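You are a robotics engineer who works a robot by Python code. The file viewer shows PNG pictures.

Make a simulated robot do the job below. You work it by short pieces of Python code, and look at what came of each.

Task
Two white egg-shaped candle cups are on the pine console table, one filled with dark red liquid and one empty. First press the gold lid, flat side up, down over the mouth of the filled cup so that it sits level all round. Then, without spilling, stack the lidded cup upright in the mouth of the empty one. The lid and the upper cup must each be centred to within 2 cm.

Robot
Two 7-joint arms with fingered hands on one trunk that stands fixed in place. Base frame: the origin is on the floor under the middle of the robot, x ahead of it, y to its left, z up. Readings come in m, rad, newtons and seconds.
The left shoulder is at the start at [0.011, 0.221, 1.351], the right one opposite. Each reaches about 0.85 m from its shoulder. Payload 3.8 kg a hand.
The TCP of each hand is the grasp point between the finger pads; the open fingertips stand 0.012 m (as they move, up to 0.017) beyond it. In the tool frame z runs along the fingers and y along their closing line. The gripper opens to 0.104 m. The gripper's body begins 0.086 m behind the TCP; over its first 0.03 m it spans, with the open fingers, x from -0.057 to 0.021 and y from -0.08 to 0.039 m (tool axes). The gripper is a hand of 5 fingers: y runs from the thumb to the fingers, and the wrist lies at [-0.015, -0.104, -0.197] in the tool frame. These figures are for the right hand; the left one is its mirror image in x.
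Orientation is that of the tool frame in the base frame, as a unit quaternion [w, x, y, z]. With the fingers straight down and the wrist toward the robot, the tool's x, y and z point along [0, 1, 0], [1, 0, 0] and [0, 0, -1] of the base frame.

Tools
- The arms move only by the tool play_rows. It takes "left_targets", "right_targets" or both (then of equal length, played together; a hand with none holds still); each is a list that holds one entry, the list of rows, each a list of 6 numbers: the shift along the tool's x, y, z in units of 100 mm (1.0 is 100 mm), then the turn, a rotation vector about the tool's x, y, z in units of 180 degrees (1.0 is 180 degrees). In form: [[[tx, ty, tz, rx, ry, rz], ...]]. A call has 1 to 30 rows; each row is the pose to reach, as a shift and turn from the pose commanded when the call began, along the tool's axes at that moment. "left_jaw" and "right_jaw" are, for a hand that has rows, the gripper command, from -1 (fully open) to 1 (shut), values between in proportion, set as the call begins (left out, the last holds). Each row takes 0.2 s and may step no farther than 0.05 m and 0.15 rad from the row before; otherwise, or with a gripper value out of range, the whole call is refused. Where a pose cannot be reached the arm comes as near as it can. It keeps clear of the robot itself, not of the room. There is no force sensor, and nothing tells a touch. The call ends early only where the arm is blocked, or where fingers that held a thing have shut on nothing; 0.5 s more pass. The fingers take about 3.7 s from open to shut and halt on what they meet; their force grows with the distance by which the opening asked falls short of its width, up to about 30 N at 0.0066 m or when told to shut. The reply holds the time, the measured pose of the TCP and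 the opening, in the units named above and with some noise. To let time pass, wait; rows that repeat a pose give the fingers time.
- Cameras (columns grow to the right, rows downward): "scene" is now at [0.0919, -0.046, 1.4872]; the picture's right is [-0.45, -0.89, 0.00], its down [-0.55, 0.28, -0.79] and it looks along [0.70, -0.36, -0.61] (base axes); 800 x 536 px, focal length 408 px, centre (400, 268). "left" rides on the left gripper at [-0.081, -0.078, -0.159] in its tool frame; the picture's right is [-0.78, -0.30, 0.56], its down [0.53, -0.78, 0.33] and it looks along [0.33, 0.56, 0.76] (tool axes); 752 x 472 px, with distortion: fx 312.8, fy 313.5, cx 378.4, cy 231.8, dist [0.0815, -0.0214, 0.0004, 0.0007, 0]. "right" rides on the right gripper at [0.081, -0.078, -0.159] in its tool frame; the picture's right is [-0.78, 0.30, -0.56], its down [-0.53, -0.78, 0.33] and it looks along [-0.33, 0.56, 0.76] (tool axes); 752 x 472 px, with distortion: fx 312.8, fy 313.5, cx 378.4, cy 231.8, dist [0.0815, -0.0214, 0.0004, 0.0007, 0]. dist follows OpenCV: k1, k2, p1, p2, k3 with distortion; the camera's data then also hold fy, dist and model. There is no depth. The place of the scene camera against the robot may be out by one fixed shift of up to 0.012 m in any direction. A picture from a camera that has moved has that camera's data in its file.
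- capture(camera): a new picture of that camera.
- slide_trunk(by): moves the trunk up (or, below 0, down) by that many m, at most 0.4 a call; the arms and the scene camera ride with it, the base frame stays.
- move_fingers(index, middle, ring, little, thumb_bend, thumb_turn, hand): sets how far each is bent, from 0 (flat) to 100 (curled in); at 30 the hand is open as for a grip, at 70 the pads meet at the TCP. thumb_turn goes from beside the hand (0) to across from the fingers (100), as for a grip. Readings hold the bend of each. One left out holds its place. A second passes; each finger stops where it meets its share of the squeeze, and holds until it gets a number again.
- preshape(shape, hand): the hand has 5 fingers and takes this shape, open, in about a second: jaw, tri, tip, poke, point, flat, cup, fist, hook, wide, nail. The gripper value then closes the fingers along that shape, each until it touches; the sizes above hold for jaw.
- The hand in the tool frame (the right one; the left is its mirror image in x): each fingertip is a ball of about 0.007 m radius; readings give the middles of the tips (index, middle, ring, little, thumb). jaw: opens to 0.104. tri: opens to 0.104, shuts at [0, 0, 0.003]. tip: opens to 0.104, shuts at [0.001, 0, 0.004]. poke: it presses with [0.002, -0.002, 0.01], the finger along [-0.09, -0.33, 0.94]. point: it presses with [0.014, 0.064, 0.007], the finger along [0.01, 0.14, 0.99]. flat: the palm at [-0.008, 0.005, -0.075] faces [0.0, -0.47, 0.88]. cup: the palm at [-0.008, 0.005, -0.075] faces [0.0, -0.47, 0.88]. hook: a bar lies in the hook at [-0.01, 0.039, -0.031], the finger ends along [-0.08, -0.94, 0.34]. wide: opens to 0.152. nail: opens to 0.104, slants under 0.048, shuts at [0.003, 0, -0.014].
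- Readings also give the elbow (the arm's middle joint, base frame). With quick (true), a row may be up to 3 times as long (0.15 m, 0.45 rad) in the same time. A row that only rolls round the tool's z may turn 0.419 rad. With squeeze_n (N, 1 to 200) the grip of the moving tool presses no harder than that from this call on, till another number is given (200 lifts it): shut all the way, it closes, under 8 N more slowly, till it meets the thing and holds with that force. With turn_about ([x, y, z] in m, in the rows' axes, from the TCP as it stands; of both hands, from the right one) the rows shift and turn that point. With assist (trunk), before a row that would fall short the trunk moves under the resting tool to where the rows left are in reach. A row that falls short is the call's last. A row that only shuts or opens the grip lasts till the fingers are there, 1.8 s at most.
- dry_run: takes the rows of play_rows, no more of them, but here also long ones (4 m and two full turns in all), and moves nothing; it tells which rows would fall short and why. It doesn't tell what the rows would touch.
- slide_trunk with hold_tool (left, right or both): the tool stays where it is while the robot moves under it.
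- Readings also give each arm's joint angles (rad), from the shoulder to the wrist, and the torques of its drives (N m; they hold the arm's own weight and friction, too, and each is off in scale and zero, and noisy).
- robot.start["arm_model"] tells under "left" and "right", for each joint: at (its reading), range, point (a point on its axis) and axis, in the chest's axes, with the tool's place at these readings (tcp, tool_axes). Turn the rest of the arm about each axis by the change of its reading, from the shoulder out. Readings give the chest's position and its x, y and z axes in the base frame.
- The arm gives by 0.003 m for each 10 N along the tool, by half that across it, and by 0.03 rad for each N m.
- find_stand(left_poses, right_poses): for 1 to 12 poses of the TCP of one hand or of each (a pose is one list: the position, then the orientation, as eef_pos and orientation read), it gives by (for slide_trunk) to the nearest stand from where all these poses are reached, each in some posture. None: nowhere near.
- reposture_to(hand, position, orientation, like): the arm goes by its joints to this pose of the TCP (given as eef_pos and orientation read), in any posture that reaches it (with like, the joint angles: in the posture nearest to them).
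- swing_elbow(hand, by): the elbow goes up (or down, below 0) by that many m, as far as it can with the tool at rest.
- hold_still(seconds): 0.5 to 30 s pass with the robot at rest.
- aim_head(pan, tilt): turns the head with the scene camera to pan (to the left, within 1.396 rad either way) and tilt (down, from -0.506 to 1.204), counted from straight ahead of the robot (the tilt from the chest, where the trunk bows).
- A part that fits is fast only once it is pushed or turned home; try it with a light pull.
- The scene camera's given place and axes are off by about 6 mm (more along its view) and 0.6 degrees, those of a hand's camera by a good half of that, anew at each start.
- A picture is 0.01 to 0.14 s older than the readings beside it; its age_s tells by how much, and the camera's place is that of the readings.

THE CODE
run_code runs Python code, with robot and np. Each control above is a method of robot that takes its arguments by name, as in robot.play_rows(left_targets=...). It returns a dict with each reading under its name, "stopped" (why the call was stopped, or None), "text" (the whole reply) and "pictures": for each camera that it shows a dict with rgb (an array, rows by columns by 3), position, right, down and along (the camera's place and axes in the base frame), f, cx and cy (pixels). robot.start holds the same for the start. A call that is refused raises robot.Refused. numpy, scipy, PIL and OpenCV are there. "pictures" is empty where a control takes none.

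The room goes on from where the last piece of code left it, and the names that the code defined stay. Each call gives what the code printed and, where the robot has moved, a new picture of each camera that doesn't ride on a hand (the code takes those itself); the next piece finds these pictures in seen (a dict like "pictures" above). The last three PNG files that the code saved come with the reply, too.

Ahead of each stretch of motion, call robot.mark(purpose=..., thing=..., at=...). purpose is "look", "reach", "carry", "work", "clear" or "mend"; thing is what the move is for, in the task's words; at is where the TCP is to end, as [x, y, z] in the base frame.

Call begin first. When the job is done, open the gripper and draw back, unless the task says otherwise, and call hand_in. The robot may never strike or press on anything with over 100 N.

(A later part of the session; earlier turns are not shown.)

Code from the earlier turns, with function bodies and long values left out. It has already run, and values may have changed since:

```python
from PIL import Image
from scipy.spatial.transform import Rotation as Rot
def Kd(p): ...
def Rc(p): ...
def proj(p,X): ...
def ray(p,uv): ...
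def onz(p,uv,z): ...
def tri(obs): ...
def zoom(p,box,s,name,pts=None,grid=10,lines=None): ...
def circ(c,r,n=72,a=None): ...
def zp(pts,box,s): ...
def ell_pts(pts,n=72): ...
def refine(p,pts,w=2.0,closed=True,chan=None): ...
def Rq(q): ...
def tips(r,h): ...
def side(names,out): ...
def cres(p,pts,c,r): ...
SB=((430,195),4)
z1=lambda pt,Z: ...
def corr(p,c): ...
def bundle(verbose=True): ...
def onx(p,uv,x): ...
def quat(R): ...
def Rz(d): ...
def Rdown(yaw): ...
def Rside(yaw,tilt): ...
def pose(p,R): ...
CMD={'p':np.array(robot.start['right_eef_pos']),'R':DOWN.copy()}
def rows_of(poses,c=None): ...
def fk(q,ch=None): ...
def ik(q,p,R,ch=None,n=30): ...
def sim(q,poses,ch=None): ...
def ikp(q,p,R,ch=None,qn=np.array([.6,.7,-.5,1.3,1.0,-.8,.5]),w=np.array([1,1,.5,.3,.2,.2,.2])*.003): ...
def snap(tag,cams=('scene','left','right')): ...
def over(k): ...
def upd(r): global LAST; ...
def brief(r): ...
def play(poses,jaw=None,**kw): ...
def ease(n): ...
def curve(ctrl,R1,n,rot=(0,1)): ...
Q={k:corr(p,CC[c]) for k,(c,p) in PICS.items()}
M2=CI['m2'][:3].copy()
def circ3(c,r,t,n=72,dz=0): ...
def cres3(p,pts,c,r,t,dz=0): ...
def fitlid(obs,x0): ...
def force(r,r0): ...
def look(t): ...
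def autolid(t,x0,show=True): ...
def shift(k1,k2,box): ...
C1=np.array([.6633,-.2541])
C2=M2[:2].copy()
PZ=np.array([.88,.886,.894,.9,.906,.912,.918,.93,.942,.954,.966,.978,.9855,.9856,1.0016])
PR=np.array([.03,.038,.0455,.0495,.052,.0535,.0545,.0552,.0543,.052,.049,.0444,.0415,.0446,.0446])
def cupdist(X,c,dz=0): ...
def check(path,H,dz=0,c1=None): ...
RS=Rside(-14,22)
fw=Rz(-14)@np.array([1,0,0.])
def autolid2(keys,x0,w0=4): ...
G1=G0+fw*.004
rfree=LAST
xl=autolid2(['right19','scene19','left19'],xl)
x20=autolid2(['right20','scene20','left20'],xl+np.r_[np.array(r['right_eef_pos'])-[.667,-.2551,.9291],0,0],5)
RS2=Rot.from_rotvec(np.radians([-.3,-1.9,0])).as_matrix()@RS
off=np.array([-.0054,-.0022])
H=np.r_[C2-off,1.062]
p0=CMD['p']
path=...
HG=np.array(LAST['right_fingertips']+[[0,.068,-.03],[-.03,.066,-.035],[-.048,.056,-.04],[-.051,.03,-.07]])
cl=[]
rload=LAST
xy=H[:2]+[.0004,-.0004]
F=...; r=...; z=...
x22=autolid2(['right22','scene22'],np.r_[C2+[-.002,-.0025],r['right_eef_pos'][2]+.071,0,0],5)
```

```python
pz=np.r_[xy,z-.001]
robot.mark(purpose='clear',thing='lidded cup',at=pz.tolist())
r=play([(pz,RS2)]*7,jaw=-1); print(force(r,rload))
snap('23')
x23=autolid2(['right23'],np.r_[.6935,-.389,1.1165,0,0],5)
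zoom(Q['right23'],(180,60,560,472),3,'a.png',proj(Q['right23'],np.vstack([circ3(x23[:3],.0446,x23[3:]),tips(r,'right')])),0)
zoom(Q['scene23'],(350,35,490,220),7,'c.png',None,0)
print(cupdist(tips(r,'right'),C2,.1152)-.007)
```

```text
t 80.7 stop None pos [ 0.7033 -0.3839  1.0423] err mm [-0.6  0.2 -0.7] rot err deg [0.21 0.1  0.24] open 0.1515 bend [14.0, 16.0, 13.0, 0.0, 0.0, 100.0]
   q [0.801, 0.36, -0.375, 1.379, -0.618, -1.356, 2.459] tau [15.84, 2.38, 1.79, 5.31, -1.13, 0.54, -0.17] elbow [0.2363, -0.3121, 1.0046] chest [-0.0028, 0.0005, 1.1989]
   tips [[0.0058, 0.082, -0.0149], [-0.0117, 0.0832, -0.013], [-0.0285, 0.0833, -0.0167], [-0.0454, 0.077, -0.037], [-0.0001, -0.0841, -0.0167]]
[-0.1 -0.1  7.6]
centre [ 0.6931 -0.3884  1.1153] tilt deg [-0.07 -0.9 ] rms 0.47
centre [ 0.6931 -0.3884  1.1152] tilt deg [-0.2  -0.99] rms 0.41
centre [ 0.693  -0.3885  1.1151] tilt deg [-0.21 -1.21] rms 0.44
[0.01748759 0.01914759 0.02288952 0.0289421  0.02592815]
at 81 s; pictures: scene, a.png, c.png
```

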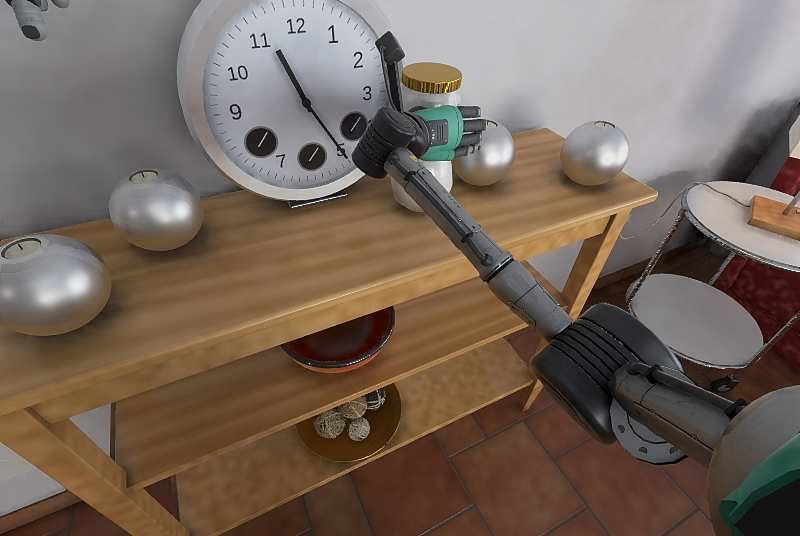

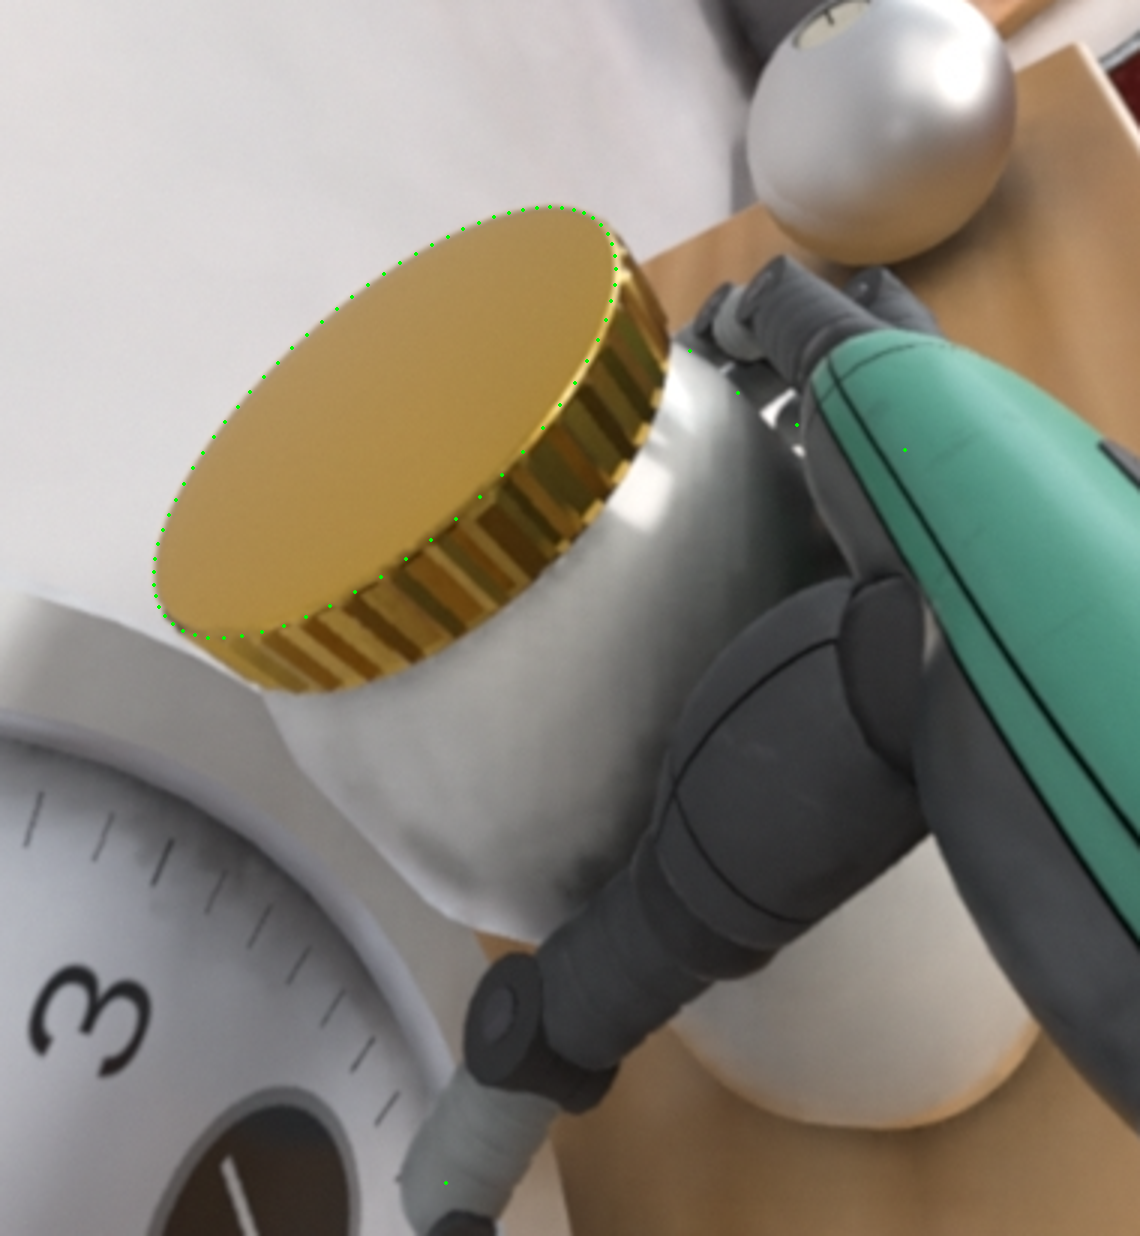

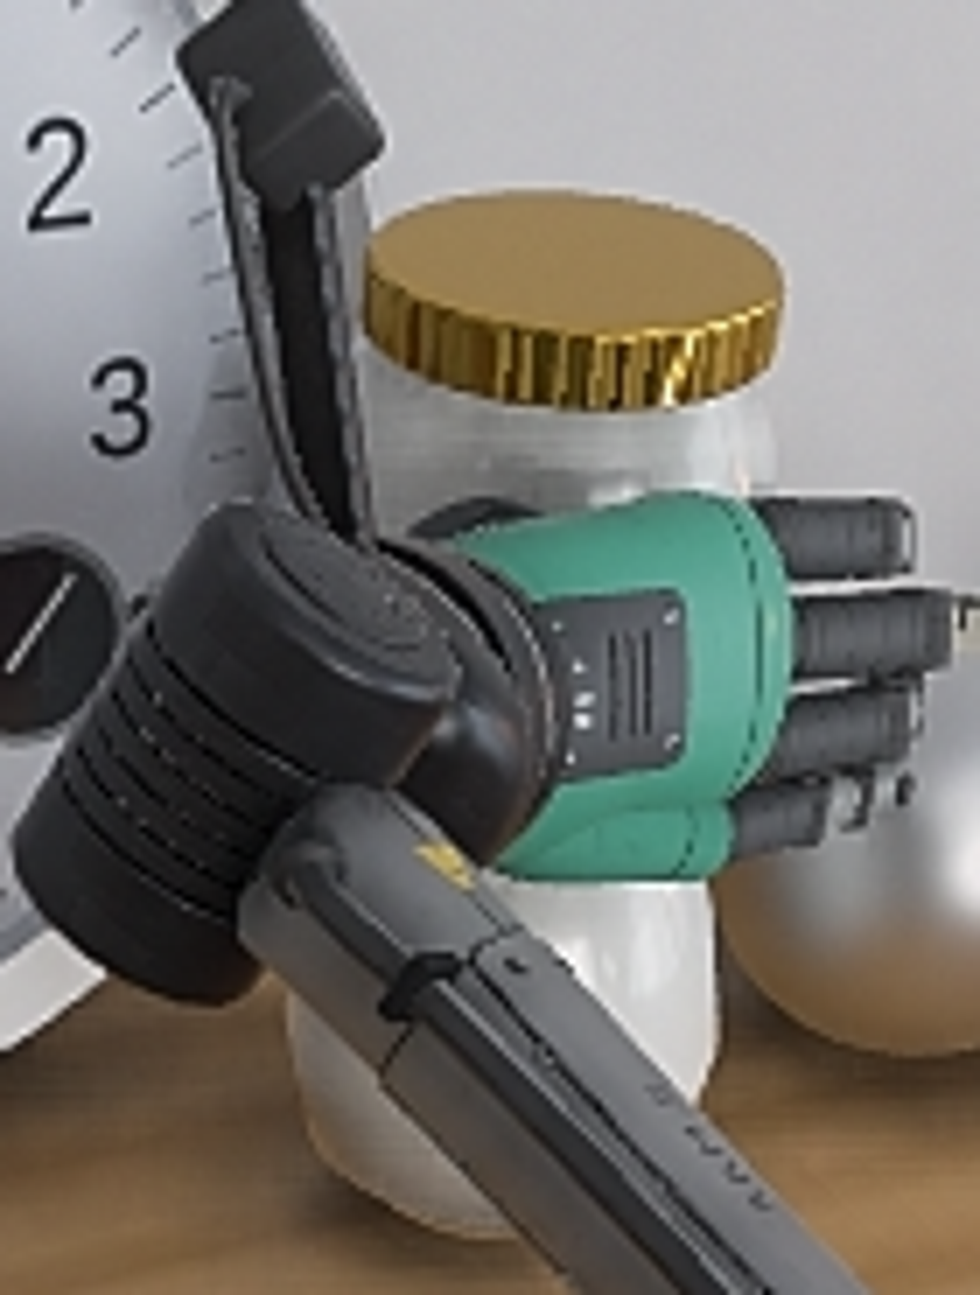

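```python
END=np.array([.51,-.43,1.045])
path=curve([pz-fw*.09,pz-fw*.16,END],Rside(12,20),13,rot=(.35,1))
HO=np.array(LAST['right_fingertips'])
cl=[min(cupdist(p+HO@R.T,C2,.1152).min(),cupdist(p+HO@R.T,C2).min())-.007 for p,R in path]; print(np.round(cl,3))
robot.mark(purpose='clear',thing='lidded cup',at=END.tolist())
r=play(path)
snap('24')
x24=autolid2(['right24','scene24'],x23,3)
autolid2(['scene24'],x24)
zoom(Q['right24'],(0,0,752,472),2,'a.png',proj(Q['right24'],np.vstack([circ(np.r_[C2,1.116],.0446,36),circ(np.r_[C2,.93],.0552,36),circ(np.r_[C2,1.045],.0552,36)])),0)
zoom(Q['scene24'],(350,35,490,220),7,'c.png',proj(Q['scene24'],np.vstack([circ(np.r_[C2,1.116],.0446,36),circ(np.r_[C2,.93],.0552,36),circ(np.r_[C2,1.045],.0552,36)])),0)
ref=shift('scene1','scene24',(240,122,328,180))
for n,b in [('ball1',(0,230,115,340)),('ball2',(105,165,208,255)),('ball3',(470,115,520,190)),('ball4',(555,150,635,190)),('lower cup',(398,170,456,216))]:
    try: print(n,(shift('scene1','scene24',b)-ref).round(2))
    except Exception as e: print(n,'n/a')
print('clock',ref,'lid since release',shift('scene23','scene24',(405,58,466,96))-shift('scene23','scene24',(240,20,328,100)))
```

```text
[0.018 0.02  0.026 0.036 0.052 0.07  0.089 0.108 0.126 0.141 0.151 0.158
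 0.161]
t 83.7 stop None pos [ 0.5098 -0.4294  1.0446] err mm [-0.2  0.6 -0.4] rot err deg [-0.03  0.32  0.2 ] open 0.1515 bend [14.0, 16.0, 13.0, 0.0, 0.0, 100.0]
   q [-0.281, 0.834, 0.354, 2.271, 0.002, -0.984, 2.288] tau [5.76, 8.57, 4.14, 4.15, -0.94, 0.55, -0.16] elbow [-0.0042, -0.4433, 1.0097] chest [-0.0025, -0.0012, 1.1989]
   tips [[0.0058, 0.082, -0.0149], [-0.0117, 0.0832, -0.013], [-0.0285, 0.0833, -0.0167], [-0.0454, 0.077, -0.037], [-0.0001, -0.0841, -0.0167]]
centre [ 0.6947 -0.3886  1.1165] tilt deg [ 0.11 -2.  ] rms 0.98
centre [ 0.6947 -0.3882  1.1168] tilt deg [ 0.58 -2.1 ] rms 0.68
centre [ 0.6948 -0.3881  1.1168] tilt deg [ 0.42 -1.97] rms 0.64
centre [ 0.6907 -0.3852  1.1183] tilt deg [ 0.61 -1.66] rms 0.61
centre [ 0.6892 -0.3842  1.1188] tilt deg [ 0.61 -1.62] rms 0.65
centre [ 0.6897 -0.3845  1.1186] tilt deg [ 0.59 -1.66] rms 0.65
ball1 [-0.26  0.25]
ball2 [0.15 0.25]
ball3 [ 0.28 -0.  ]
ball4 [-2.04  0.51]
lower cup [-0.25  0.12]
clock [-0.09439066 -0.33645347] lid since release [ 0.2765293  -0.02363533]
at 84 s; pictures: scene, a.png, c.png
```

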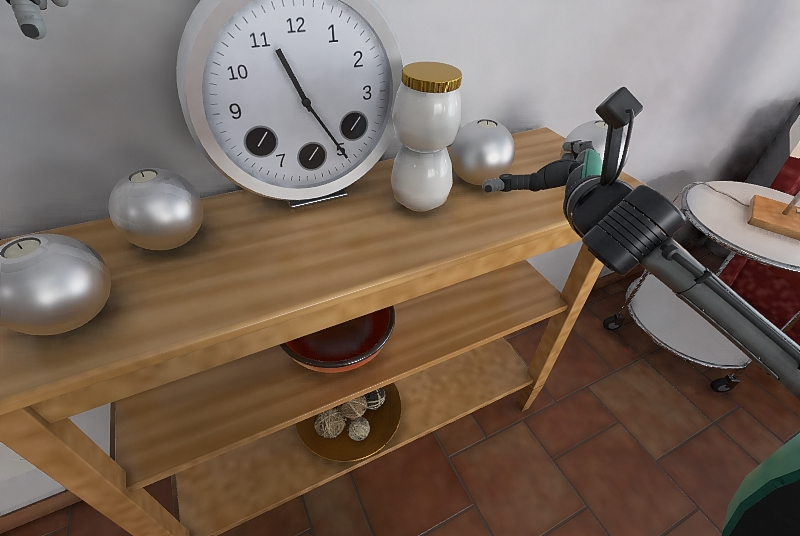

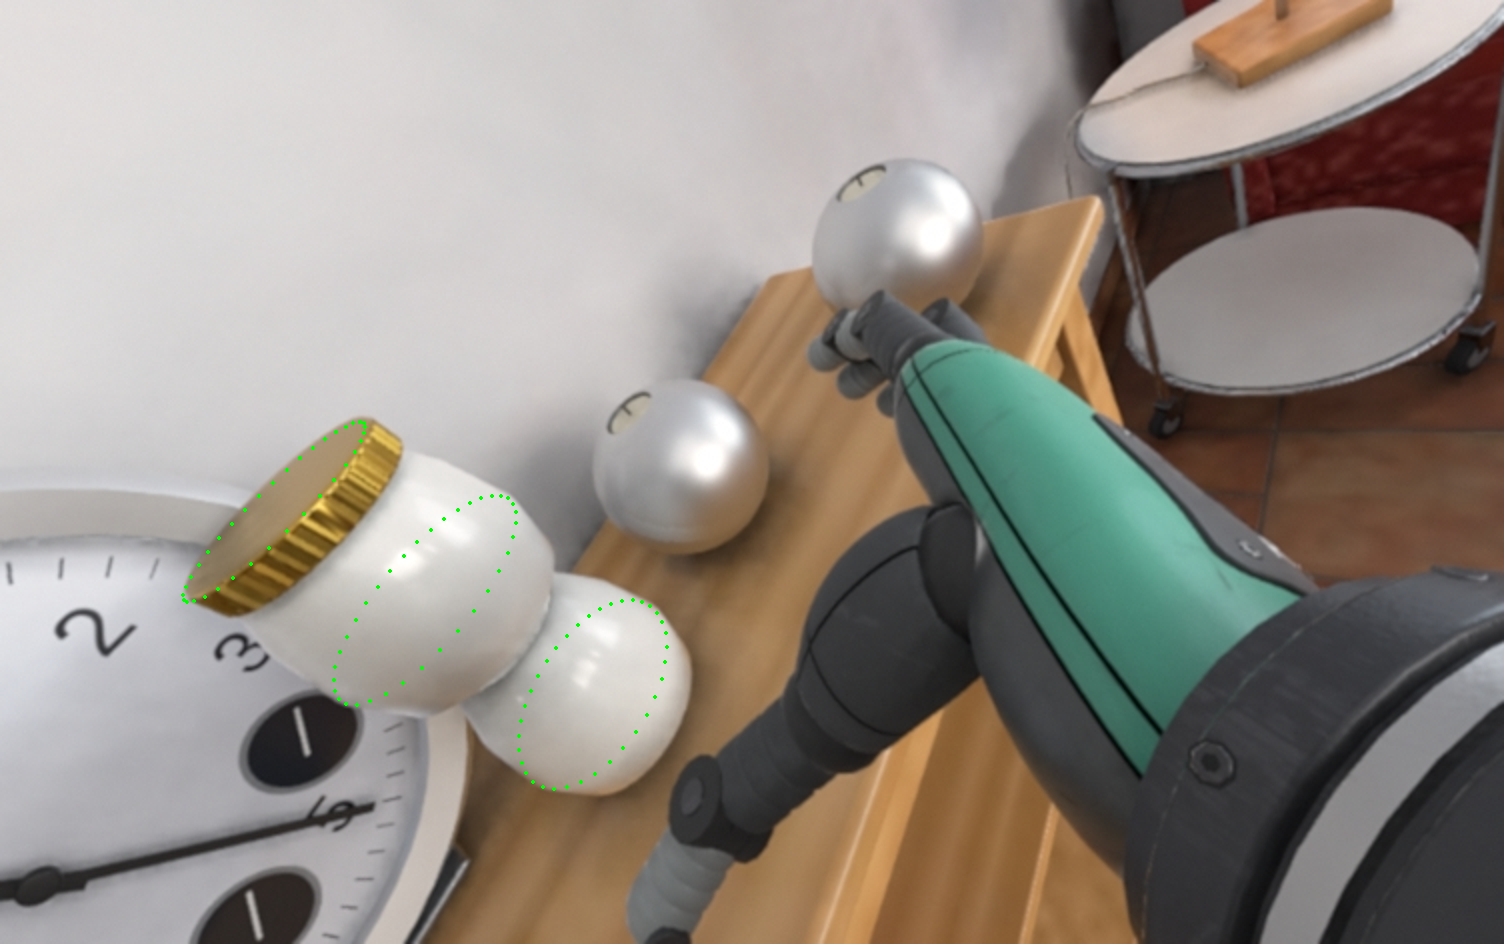

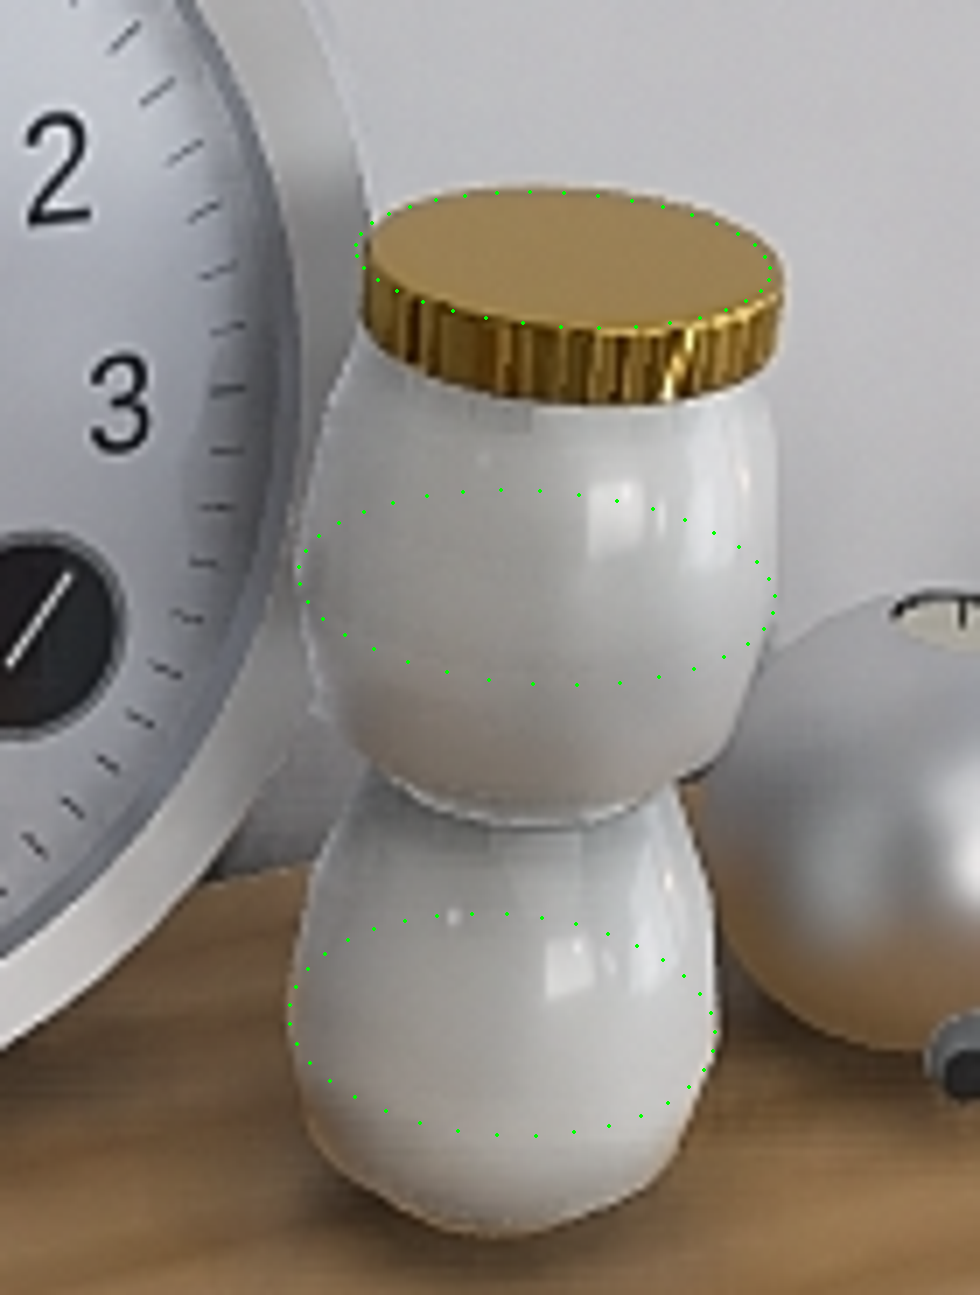

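```python
robot.hold_still(seconds=4)
snap('25')
print('scene lid',(shift('scene24','scene25',(400,58,466,96))-shift('scene24','scene25',(240,20,328,100))).round(2))
print('hand cam lid',(shift('right24','right25',(85,200,210,315))-shift('right24','right25',(290,180,390,280))).round(2))
w0=onz(Q['scene'],[z1((570,83),SB)],.999); w1=onz(Q['right25'],[(860/2-.5,181/2-.5)],.999); print('far ball wick, start vs now',w0.round(3),w1.round(3))
Image.fromarray(Q['left25']['rgb']).save('c.png')
```

```text
scene lid [-0.1  -0.03]
hand cam lid [0.04 0.11]
far ball wick, start vs now [[ 0.644 -0.753  0.999]] [[ 0.64  -0.754  0.999]]
at 88 s; pictures: scene, c.png
```

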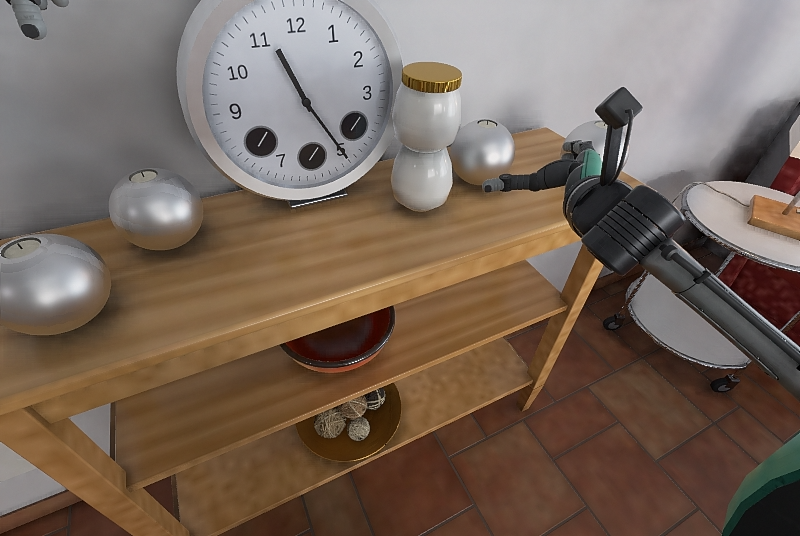

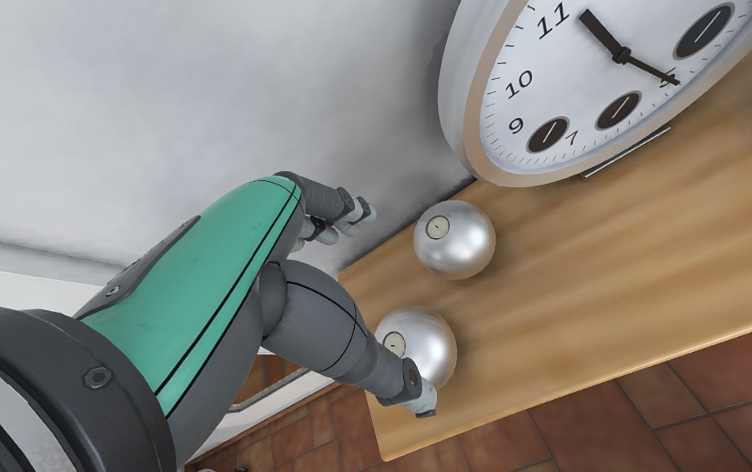

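Request:
hand_in()

```text
Handed in.
```

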